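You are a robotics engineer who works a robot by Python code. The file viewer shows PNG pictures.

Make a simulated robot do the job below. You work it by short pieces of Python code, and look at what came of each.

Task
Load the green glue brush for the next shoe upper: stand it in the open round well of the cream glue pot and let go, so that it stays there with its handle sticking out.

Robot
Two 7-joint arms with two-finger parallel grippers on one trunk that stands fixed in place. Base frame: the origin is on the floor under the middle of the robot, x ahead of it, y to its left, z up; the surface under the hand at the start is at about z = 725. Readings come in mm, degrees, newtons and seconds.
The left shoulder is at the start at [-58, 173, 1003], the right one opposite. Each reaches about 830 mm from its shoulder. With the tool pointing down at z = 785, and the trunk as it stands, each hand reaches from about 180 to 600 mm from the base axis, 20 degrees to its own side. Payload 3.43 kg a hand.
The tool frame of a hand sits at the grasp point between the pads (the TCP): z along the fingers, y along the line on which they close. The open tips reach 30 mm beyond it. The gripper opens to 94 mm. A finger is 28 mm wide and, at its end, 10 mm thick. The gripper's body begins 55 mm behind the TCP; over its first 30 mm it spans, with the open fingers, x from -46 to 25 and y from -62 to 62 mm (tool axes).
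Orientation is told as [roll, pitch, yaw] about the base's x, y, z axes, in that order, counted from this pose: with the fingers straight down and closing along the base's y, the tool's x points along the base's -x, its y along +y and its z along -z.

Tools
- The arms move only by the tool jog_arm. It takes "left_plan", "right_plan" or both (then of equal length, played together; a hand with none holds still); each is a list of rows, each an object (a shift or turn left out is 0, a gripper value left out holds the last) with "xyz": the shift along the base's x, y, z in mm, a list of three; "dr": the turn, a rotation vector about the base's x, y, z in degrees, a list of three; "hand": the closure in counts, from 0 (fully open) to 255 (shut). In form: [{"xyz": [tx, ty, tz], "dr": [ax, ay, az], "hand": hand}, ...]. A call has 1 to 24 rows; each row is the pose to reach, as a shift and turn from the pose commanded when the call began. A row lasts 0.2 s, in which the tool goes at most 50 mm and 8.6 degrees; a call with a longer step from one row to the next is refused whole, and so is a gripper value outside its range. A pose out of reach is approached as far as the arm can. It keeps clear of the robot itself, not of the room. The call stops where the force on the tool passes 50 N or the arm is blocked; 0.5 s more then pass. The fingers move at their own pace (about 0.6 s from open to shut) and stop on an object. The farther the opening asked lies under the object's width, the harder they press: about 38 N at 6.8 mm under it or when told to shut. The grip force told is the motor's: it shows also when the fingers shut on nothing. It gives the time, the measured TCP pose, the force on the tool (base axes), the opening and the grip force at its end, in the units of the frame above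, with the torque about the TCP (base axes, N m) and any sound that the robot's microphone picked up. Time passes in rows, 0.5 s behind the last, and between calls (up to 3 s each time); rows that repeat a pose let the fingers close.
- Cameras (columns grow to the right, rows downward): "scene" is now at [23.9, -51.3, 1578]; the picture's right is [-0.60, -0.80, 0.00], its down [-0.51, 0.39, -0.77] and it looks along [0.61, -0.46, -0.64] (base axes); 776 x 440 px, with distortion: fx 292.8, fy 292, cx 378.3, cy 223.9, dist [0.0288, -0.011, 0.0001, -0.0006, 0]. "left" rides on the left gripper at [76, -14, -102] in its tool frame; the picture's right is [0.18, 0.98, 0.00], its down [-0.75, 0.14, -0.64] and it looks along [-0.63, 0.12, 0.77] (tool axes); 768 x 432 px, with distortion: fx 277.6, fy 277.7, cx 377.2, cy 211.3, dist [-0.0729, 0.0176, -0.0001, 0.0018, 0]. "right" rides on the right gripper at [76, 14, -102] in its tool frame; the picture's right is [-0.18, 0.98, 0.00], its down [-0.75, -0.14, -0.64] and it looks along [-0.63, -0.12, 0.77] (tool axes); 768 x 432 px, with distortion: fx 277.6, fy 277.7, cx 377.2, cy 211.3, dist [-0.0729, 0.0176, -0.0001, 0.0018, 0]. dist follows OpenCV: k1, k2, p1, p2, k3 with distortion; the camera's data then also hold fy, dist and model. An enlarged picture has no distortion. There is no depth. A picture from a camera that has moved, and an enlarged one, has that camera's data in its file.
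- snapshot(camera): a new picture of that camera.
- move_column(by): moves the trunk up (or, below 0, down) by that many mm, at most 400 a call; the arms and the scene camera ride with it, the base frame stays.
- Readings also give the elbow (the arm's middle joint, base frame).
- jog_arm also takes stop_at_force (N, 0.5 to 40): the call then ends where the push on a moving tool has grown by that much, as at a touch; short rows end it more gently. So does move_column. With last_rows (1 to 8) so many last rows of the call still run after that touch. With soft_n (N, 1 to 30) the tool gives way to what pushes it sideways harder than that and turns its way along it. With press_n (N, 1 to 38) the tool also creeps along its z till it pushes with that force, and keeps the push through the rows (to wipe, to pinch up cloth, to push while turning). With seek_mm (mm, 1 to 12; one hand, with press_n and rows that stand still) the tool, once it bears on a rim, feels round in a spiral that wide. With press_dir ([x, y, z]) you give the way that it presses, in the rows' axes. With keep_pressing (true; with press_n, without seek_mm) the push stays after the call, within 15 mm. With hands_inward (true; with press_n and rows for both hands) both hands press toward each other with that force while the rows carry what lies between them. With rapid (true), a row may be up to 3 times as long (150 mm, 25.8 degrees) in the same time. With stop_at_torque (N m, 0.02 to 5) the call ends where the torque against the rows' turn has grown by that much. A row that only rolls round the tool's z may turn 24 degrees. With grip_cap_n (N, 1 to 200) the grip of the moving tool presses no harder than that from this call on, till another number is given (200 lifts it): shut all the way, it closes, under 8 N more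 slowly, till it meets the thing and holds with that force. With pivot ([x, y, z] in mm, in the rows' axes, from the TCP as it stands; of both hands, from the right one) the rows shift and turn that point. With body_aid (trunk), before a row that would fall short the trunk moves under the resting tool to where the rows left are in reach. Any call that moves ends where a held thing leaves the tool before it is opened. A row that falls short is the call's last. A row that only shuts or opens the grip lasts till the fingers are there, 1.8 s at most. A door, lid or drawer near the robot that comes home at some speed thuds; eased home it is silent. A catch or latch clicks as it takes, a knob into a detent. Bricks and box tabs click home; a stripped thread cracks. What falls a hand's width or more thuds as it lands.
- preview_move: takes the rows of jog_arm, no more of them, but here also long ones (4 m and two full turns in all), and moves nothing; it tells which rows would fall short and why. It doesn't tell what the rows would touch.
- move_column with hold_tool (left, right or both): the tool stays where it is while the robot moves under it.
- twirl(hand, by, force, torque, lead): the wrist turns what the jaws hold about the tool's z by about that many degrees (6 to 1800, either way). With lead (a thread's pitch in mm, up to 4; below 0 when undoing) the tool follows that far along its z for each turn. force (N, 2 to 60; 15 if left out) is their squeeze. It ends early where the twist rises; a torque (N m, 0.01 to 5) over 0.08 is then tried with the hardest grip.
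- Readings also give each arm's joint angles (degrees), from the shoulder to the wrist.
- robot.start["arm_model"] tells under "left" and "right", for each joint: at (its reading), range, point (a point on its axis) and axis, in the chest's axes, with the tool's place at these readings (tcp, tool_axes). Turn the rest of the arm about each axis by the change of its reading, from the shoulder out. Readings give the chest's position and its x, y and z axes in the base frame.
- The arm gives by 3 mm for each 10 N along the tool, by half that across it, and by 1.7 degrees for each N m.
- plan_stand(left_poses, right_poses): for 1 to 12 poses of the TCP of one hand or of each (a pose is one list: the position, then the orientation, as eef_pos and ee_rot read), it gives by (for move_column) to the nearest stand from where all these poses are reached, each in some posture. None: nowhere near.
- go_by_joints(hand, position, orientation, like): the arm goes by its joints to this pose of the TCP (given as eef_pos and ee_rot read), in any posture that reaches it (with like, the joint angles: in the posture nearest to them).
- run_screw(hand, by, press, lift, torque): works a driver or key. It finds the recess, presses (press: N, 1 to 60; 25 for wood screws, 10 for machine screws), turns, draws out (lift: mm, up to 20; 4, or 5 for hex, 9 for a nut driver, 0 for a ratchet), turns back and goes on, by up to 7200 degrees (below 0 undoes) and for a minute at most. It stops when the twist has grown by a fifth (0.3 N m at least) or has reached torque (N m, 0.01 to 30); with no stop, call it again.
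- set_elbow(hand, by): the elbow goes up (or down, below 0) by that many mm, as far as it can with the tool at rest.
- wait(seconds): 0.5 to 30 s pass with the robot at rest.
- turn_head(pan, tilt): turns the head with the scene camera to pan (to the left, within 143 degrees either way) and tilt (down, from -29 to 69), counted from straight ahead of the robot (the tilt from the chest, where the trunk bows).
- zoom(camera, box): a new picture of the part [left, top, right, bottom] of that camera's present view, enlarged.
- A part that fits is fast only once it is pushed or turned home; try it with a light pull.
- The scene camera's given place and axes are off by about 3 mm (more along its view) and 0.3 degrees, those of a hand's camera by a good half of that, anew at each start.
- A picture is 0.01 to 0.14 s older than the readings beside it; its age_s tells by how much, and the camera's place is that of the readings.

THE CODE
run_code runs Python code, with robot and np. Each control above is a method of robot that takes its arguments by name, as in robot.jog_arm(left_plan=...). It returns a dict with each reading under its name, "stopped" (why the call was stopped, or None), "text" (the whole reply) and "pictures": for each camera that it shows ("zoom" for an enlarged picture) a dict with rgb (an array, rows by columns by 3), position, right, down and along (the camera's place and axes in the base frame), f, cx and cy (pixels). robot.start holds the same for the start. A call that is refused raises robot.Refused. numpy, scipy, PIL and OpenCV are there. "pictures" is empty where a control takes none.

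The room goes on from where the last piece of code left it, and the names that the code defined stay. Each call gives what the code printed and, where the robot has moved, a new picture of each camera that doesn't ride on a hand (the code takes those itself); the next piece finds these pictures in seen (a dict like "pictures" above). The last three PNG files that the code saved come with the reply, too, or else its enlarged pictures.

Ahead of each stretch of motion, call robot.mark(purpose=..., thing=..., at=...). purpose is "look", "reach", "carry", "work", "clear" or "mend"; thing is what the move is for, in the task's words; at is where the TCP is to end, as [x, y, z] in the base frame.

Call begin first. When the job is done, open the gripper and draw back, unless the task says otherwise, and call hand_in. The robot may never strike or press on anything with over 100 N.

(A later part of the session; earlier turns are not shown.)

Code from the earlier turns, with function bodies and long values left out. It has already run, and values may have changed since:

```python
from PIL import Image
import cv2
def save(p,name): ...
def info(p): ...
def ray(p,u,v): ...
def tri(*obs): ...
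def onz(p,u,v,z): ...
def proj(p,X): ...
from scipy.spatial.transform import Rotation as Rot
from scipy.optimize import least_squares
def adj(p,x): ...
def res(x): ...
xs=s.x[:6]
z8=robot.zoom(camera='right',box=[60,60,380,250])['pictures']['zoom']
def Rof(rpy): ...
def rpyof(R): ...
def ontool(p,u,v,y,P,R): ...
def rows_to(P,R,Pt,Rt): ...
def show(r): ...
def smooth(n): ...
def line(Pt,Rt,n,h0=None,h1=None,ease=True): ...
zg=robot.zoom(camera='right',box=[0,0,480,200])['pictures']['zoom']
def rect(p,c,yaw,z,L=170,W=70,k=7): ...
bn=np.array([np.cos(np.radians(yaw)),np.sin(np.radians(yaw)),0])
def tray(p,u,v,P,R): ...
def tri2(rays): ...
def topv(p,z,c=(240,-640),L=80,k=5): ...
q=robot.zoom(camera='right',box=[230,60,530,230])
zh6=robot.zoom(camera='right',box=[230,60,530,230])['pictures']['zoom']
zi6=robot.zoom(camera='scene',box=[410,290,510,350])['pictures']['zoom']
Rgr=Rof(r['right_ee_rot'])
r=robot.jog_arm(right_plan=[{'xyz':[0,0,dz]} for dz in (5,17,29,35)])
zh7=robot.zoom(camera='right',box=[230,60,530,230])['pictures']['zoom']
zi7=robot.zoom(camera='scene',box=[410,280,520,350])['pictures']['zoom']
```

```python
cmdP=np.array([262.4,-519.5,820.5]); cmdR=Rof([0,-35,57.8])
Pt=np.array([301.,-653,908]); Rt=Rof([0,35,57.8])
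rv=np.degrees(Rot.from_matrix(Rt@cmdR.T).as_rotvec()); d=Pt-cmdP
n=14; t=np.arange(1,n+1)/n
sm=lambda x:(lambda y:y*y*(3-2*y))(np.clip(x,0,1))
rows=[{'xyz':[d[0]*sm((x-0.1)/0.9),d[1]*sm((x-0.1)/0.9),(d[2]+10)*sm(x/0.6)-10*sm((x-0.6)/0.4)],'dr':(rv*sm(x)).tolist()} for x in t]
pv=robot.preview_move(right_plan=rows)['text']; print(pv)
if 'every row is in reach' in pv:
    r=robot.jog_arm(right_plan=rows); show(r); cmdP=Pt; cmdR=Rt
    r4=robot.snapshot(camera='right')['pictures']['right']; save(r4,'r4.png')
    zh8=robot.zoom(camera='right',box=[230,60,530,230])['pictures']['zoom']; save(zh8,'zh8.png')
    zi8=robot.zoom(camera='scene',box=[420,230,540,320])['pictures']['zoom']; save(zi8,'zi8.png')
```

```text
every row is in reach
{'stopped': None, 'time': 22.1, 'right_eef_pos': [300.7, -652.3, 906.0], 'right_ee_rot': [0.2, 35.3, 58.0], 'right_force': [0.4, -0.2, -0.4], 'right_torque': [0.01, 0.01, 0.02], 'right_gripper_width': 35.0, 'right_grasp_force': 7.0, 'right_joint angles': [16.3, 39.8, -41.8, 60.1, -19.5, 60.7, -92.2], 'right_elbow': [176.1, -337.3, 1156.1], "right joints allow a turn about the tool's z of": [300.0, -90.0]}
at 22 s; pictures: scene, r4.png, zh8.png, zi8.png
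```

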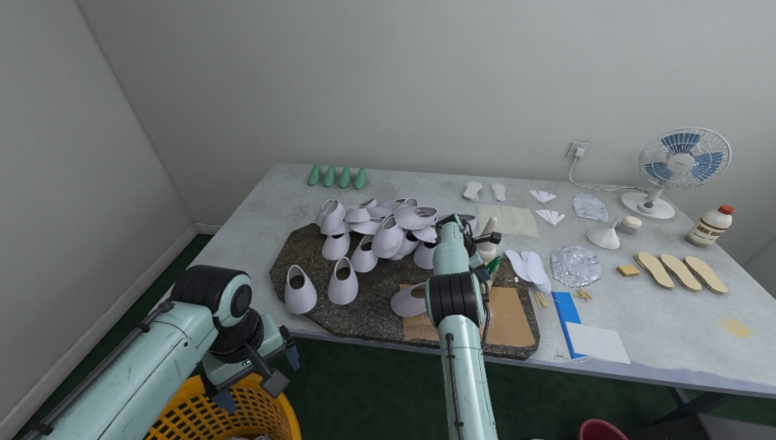

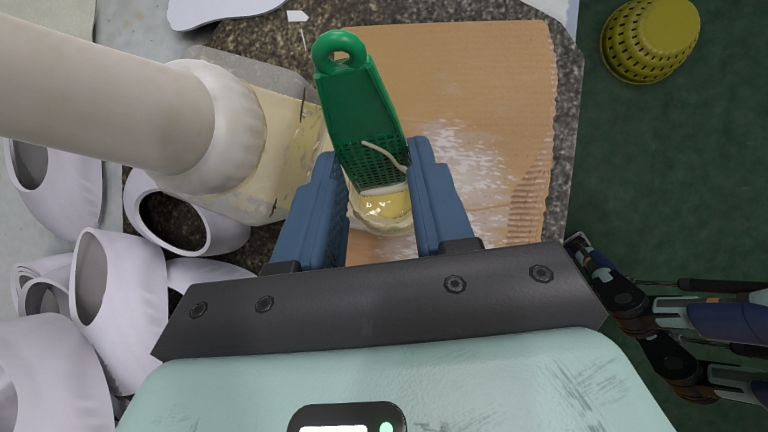

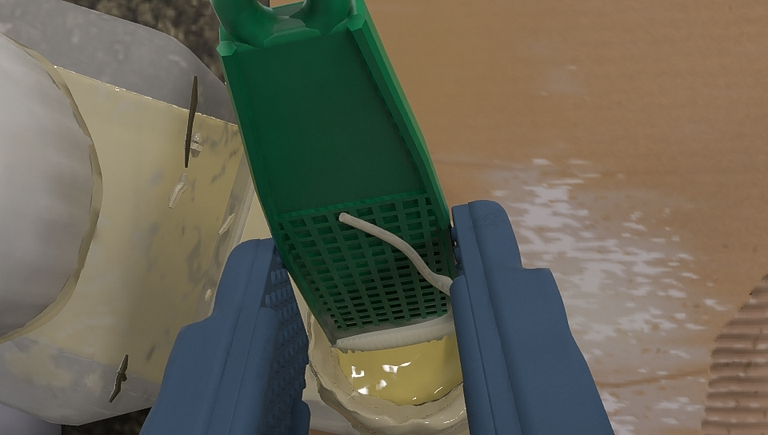

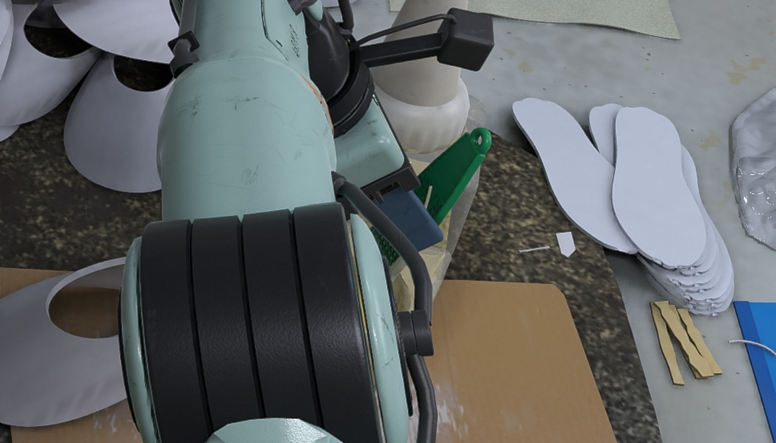

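```python
Pn=np.array(r['right_eef_pos']); Rn=Rof(r['right_ee_rot'])
nn=np.array([-bn[1],bn[0],0]); ez=np.array([0,0,1.])
tip_tool=Rgr.T@(70.6*bn-28.5*ez)
tip=Pn+Rn@tip_tool; print(tip_tool,tip)
zm=robot.zoom(camera='right',box=[300,160,460,250])['pictures']['zoom']
im=zm['rgb'].copy()
th=np.linspace(0,2*np.pi,80)
C=np.array([298.5,-657.5,809])
for rad,col in((31.7,(255,0,0)),(28,(0,0,255))):
    for u,v in proj(zm,C+rad*np.c_[np.cos(th),np.sin(th),0*th]): cv2.circle(im,(int(round(u)),int(round(v))),1,col,-1)
for sg in(-1,1):
    X=tip+sg*18.5*nn
    u,v=proj(zm,X)[0]; cv2.circle(im,(int(u),int(v)),3,(255,0,255),-1)
    X[2]=809; u,v=proj(zm,X)[0]; cv2.circle(im,(int(u),int(v)),3,(0,255,255),-1)
Image.fromarray(im).save('zm.png')
# cone axis: azimuth plane from this view crossed with the first view's ray to its tip
o,d1=ray(r4,0,74); o,d2=ray(r4,180,122); print(o,np.degrees(np.arctan2(d1[1],d1[0])),np.degrees(np.arctan2(d2[1],d2[0])))
nrm=np.cross(d1,ez); o2,e=ray(z8,157,393); X=o2+e*((o-o2)@nrm)/(e@nrm); print('cone tip',X, 'tool frame',Rn.T@(X-Pn))
```

```text
[-41.48520589   0.11142234  63.84023243] [ 298.80955729 -654.69455474  829.92567888]
[ 285.5 -647.4 1034.1] -56.62676070240394 -57.081483404477545
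cone tip [ 346.75801459 -740.39714022 1029.24535639] tool frame [112.27291373 -85.49362051 -71.81572523]
at 22 s; pictures: zm.png
```

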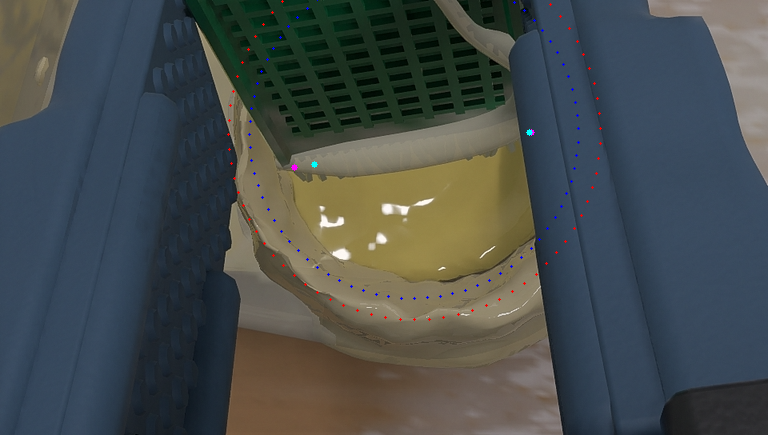

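```python
print('tank corners',onz(zg,278,258,785),onz(zg,390,334,785))
dzs=[-3,-8,-13,-18,-23,-28,-33,-38,-43,-48,-52,-55,-57.5,-59.5,-61,-62]
rows=[{'xyz':[1.5*bn[0]*(-z/62),1.5*bn[1]*(-z/62),z]} for z in dzs]
r=robot.jog_arm(right_plan=rows,stop_at_force=2.0); show(r)
r5=robot.snapshot(camera='right')['pictures']['right']; save(r5,'r5.png')
zh9=robot.zoom(camera='right',box=[230,60,530,230])['pictures']['zoom']; save(zh9,'zh9.png')
zi9=robot.zoom(camera='scene',box=[420,230,540,320])['pictures']['zoom']; save(zi9,'zi9.png')
```

```text
tank corners [ 291.  -749.7  785. ] [ 388.  -693.4  785. ]
{'stopped': None, 'time': 25.7, 'right_eef_pos': [301.8, -651.5, 845.2], 'right_ee_rot': [0.3, 35.2, 57.9], 'right_force': [0.4, -0.4, 0.7], 'right_torque': [0.0, -0.02, 0.03], 'right_gripper_width': 35.0, 'right_grasp_force': 7.2, 'right_joint angles': [18.1, 45.1, -40.8, 62.4, -19.1, 54.4, -88.3], 'right_elbow': [191.3, -339.7, 1128.0], "right joints allow a turn about the tool's z of": [300.0, -90.0]}
at 26 s; pictures: scene, r5.png, zh9.png, zi9.png
```

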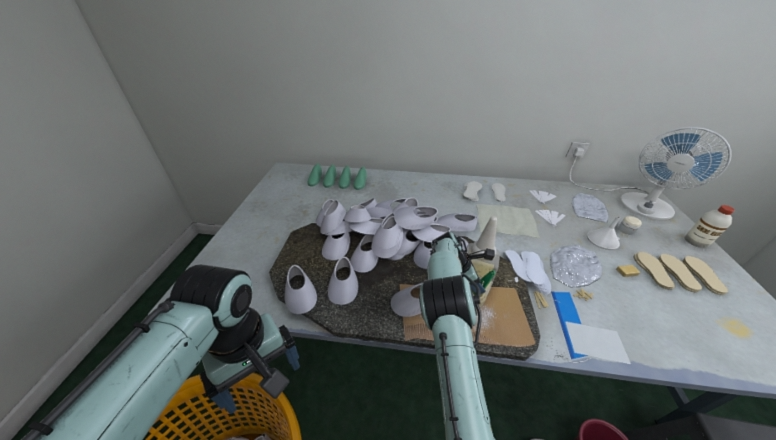

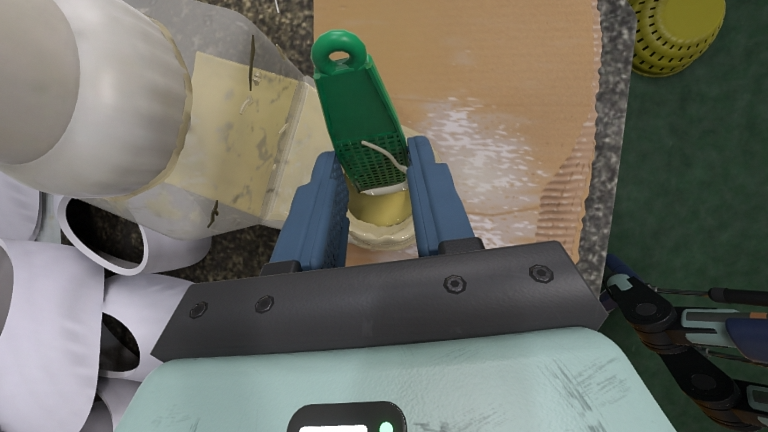

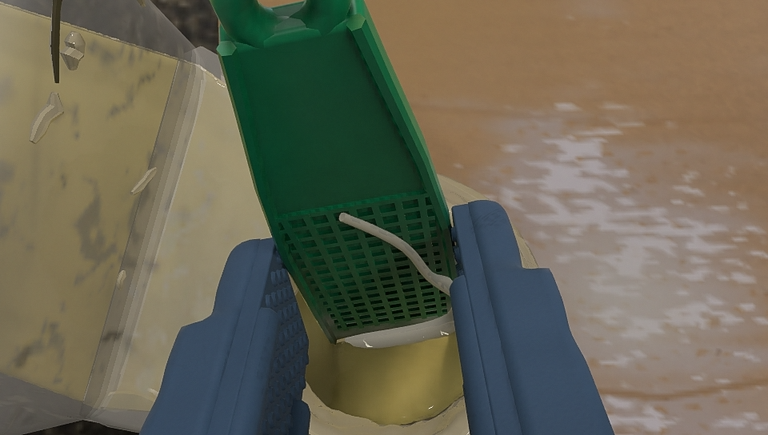

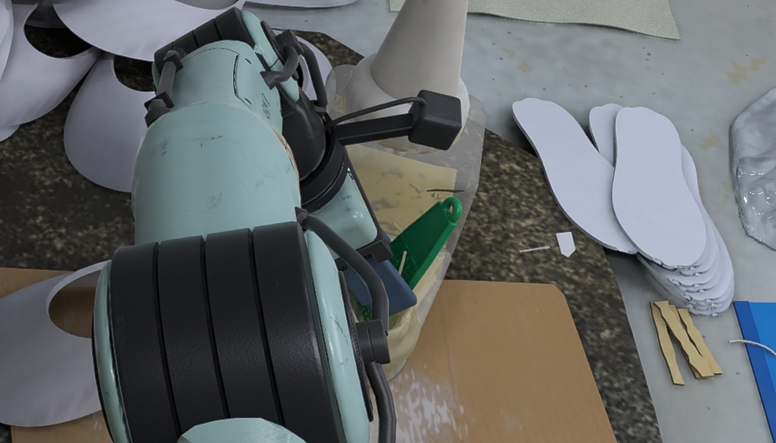

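```python
robot.mark(purpose='clear',thing='green glue brush',at=[302,-651.5,845])
r=robot.jog_arm(right_plan=[{'hand':112}]); show(r)
r6=robot.snapshot(camera='right')['pictures']['right']; save(r6,'r6.png')
zi10=robot.zoom(camera='scene',box=[420,230,540,320])['pictures']['zoom']; save(zi10,'zi10.png')
```

```text
{'stopped': None, 'time': 26.2, 'right_eef_pos': [301.6, -651.6, 845.1], 'right_ee_rot': [0.2, 34.7, 57.8], 'right_force': [-0.6, 0.6, 0.0], 'right_mean force': [-0.1, -0.04, -0.34], 'right_torque': [0.01, 0.01, -0.02], 'right_gripper_width': 52.9, 'right_grasp_force': 0.1, 'right_joint angles': [18.4, 44.9, -40.4, 62.3, -18.8, 54.4, -88.7], 'right_elbow': [190.3, -339.9, 1132.8], "right joints allow a turn about the tool's z of": [300.0, -90.0]}
at 28 s; pictures: scene, r6.png, zi10.png
```

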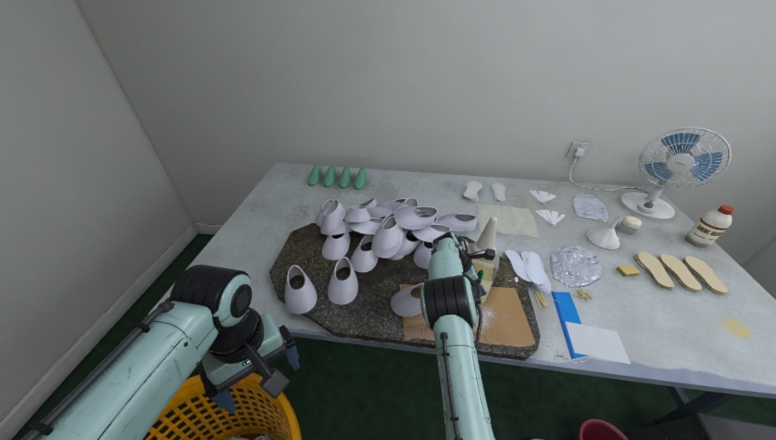

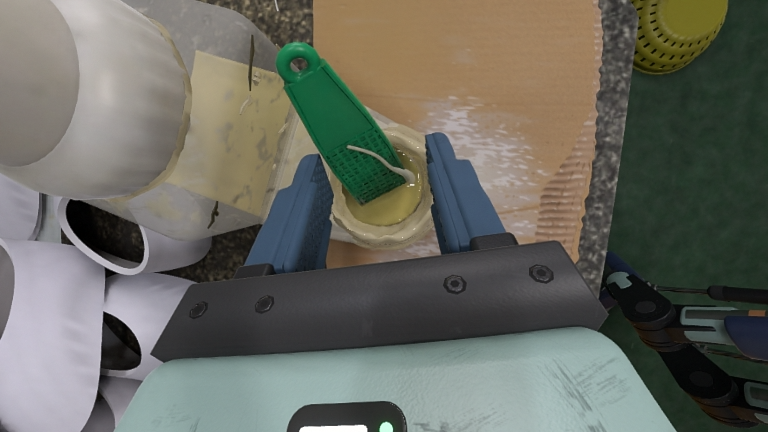

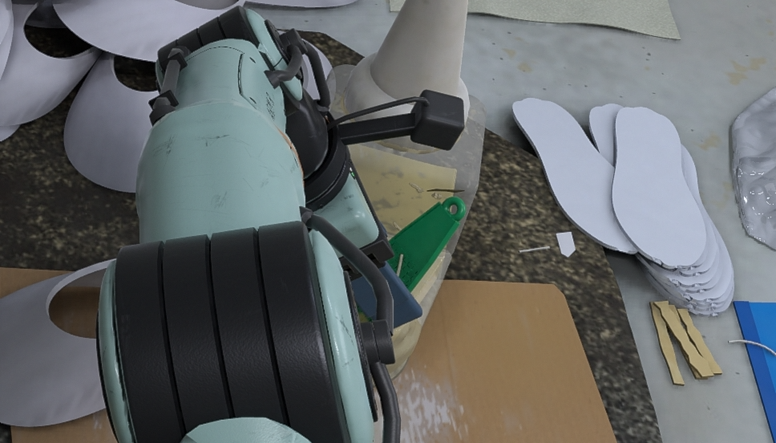

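```python
dvec=np.array([0.5344*130-10,0.8453*130+10,150.])
robot.mark(purpose='clear',thing='green glue brush',at=(np.array([301.8,-651.6,846])+dvec).round(0).tolist())
rows=[{'xyz':(dvec*s).tolist(),'hand':int(round(112*(1-sm((s-0.25)/0.6))))} for s in smooth(10)]
r=robot.jog_arm(right_plan=rows); show(r)
r7=robot.snapshot(camera='right')['pictures']['right']; save(r7,'r7.png')
zk2=robot.zoom(camera='scene',box=[420,210,560,345])['pictures']['zoom']; save(zk2,'zk2.png')
```

```text
{'stopped': None, 'time': 30.5, 'right_eef_pos': [361.7, -530.5, 995.2], 'right_ee_rot': [-0.1, 35.1, 57.9], 'right_force': [-0.2, 0.9, 0.3], 'right_torque': [-0.02, 0.01, 0.02], 'right_gripper_width': 92.9, 'right_grasp_force': 0.1, 'right_joint angles': [-4.7, 33.9, -45.8, 61.7, -24.6, 76.1, -83.1], 'right_elbow': [176.3, -271.5, 1205.0], "right joints allow a turn about the tool's z of": [290.0, -90.0]}
at 32 s; pictures: scene, r7.png, zk2.png
```

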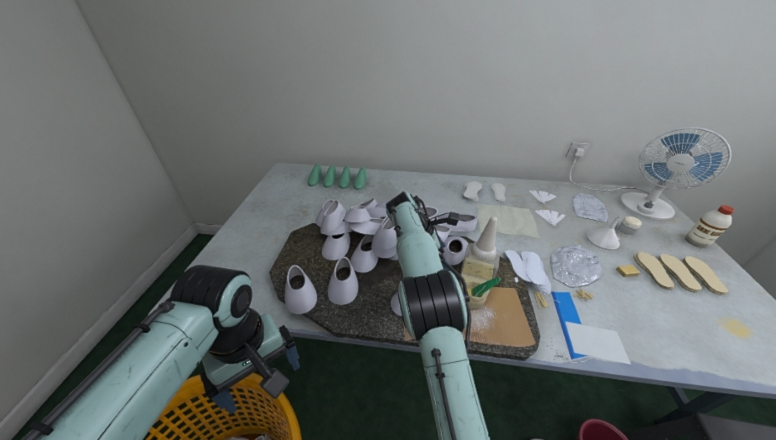

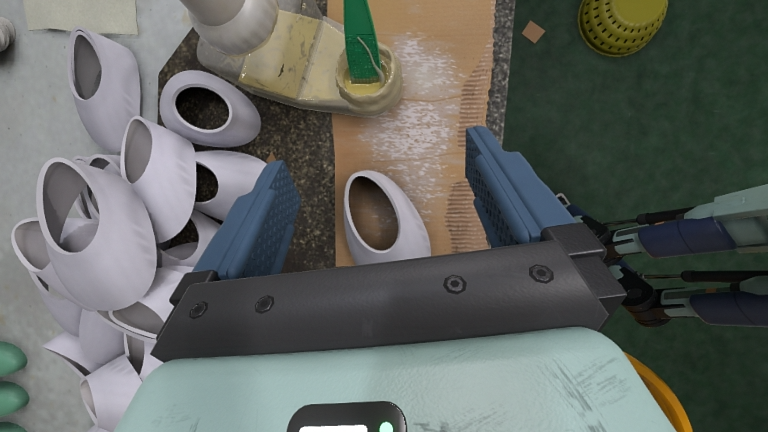

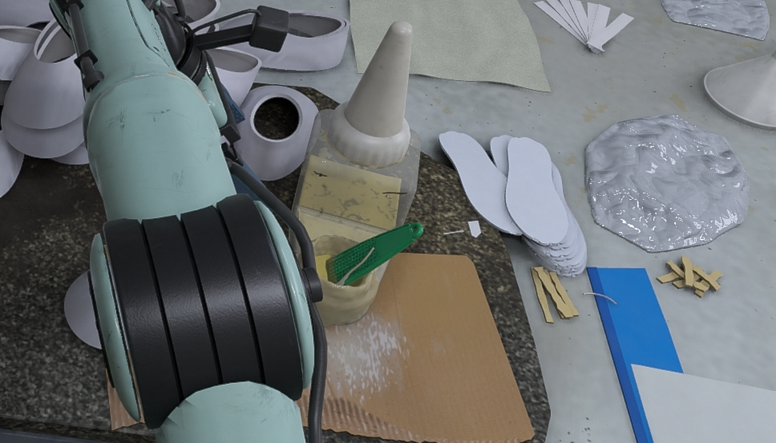

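```python
a1=robot.zoom(camera='right',box=[280,0,460,110])['pictures']['zoom']
r=robot.wait(seconds=2)
a2=robot.zoom(camera='right',box=[280,0,460,110])['pictures']['zoom']
a3=robot.zoom(camera='scene',box=[450,268,520,312])['pictures']['zoom']
save(a1,'a1.png'); save(a2,'a2.png'); save(a3,'a3.png')
for a in(a1,a2):
    g=(a['rgb'][...,1].astype(int)-a['rgb'][...,0])>25; ys,xs_=np.where(g); print(g.sum(),xs_.mean(),ys.mean())
```

```text
32610 356.75357252376574 154.58022079116836
32772 356.7662943976565 154.92591236421336
at 34 s; pictures: scene, a1.png, a2.png, a3.png
```

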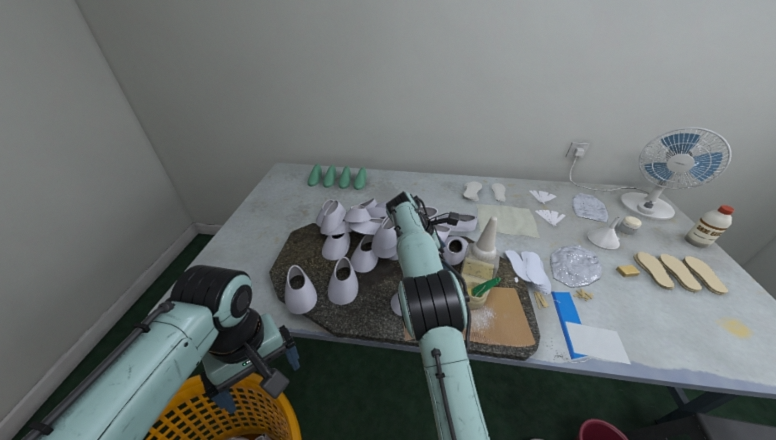

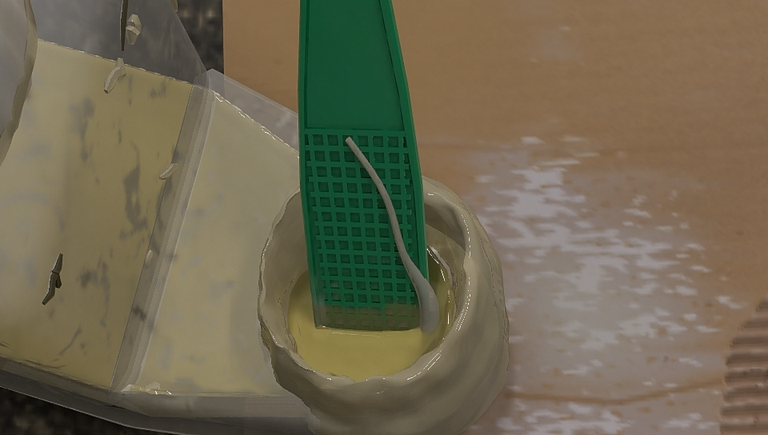

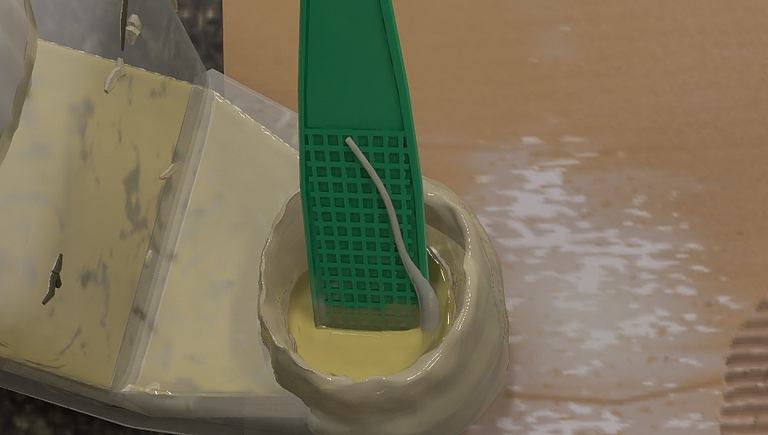

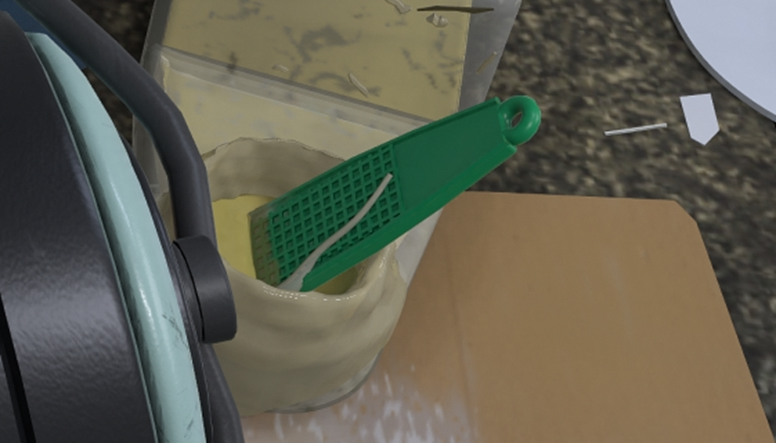

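```python
A3=adj(a3,xs)
la=tri((a2,305,131),(A3,391,146)); lb=tri((a2,404,131),(A3,402,212)); st_=tri((a2,348,140),(A3,390,176)); lo=tri((a2,316,327),(A3,249,212))
print(la,lb,st_,lo)
# rigid fit: model coords (s along from tip, lateral, up)
M={'la':(85,-14,0),'lb':(85,14,0),'st':(83,-1.5,1.5),'hole':(129,0,-1),'l0a':(25,-14,0),'shA':(125,-8.5,0)}
obs=[('la',a2,305,131),('lb',a2,404,131),('st',a2,348,140),('l0a',a2,324,308),('la',A3,391,146),('lb',A3,402,212),('st',A3,390,176),('hole',A3,516,118),('l0a',A3,268,214),('shA',A3,497,99)]
def rs(x):
    R=Rot.from_euler('ZYX',x[3:],degrees=True).as_matrix()
    return np.concatenate([proj(p,x[:3]+R@np.array(M[k])*1.0)[0]-[u,v] for k,p,u,v in obs])
M={k:(v[0],-v[1],v[2]) for k,v in M.items()}
s=least_squares(rs,[310,-640,762,-125,-50,0]); print(np.round(s.x,1),np.round(s.fun,1))
```

```text
(array([ 288.3, -687.1,  833.5]), [0.5, 0.5]) (array([ 269.3, -666.7,  835.6]), [0.4, 0.4]) (array([ 281.2, -677.1,  833.2]), [0.6, 0.6]) (array([ 316. , -664.8,  788.7]), [0.9, 0.9])
[ 313.3 -650.3  762.4 -142.3  -58.5    4.9] [ -1.8 -11.1   0.8  -0.7  -0.2  -4.5  -5.1   4.    3.9  -2.9  -0.1   3.6
  -0.3  -0.3  -7.9   0.6  -7.6   8.1  -4.2   1.8]
at 34 s; pictures: none, as the robot has not moved
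```

Request:
hand_in()

```text
Handed in.
```

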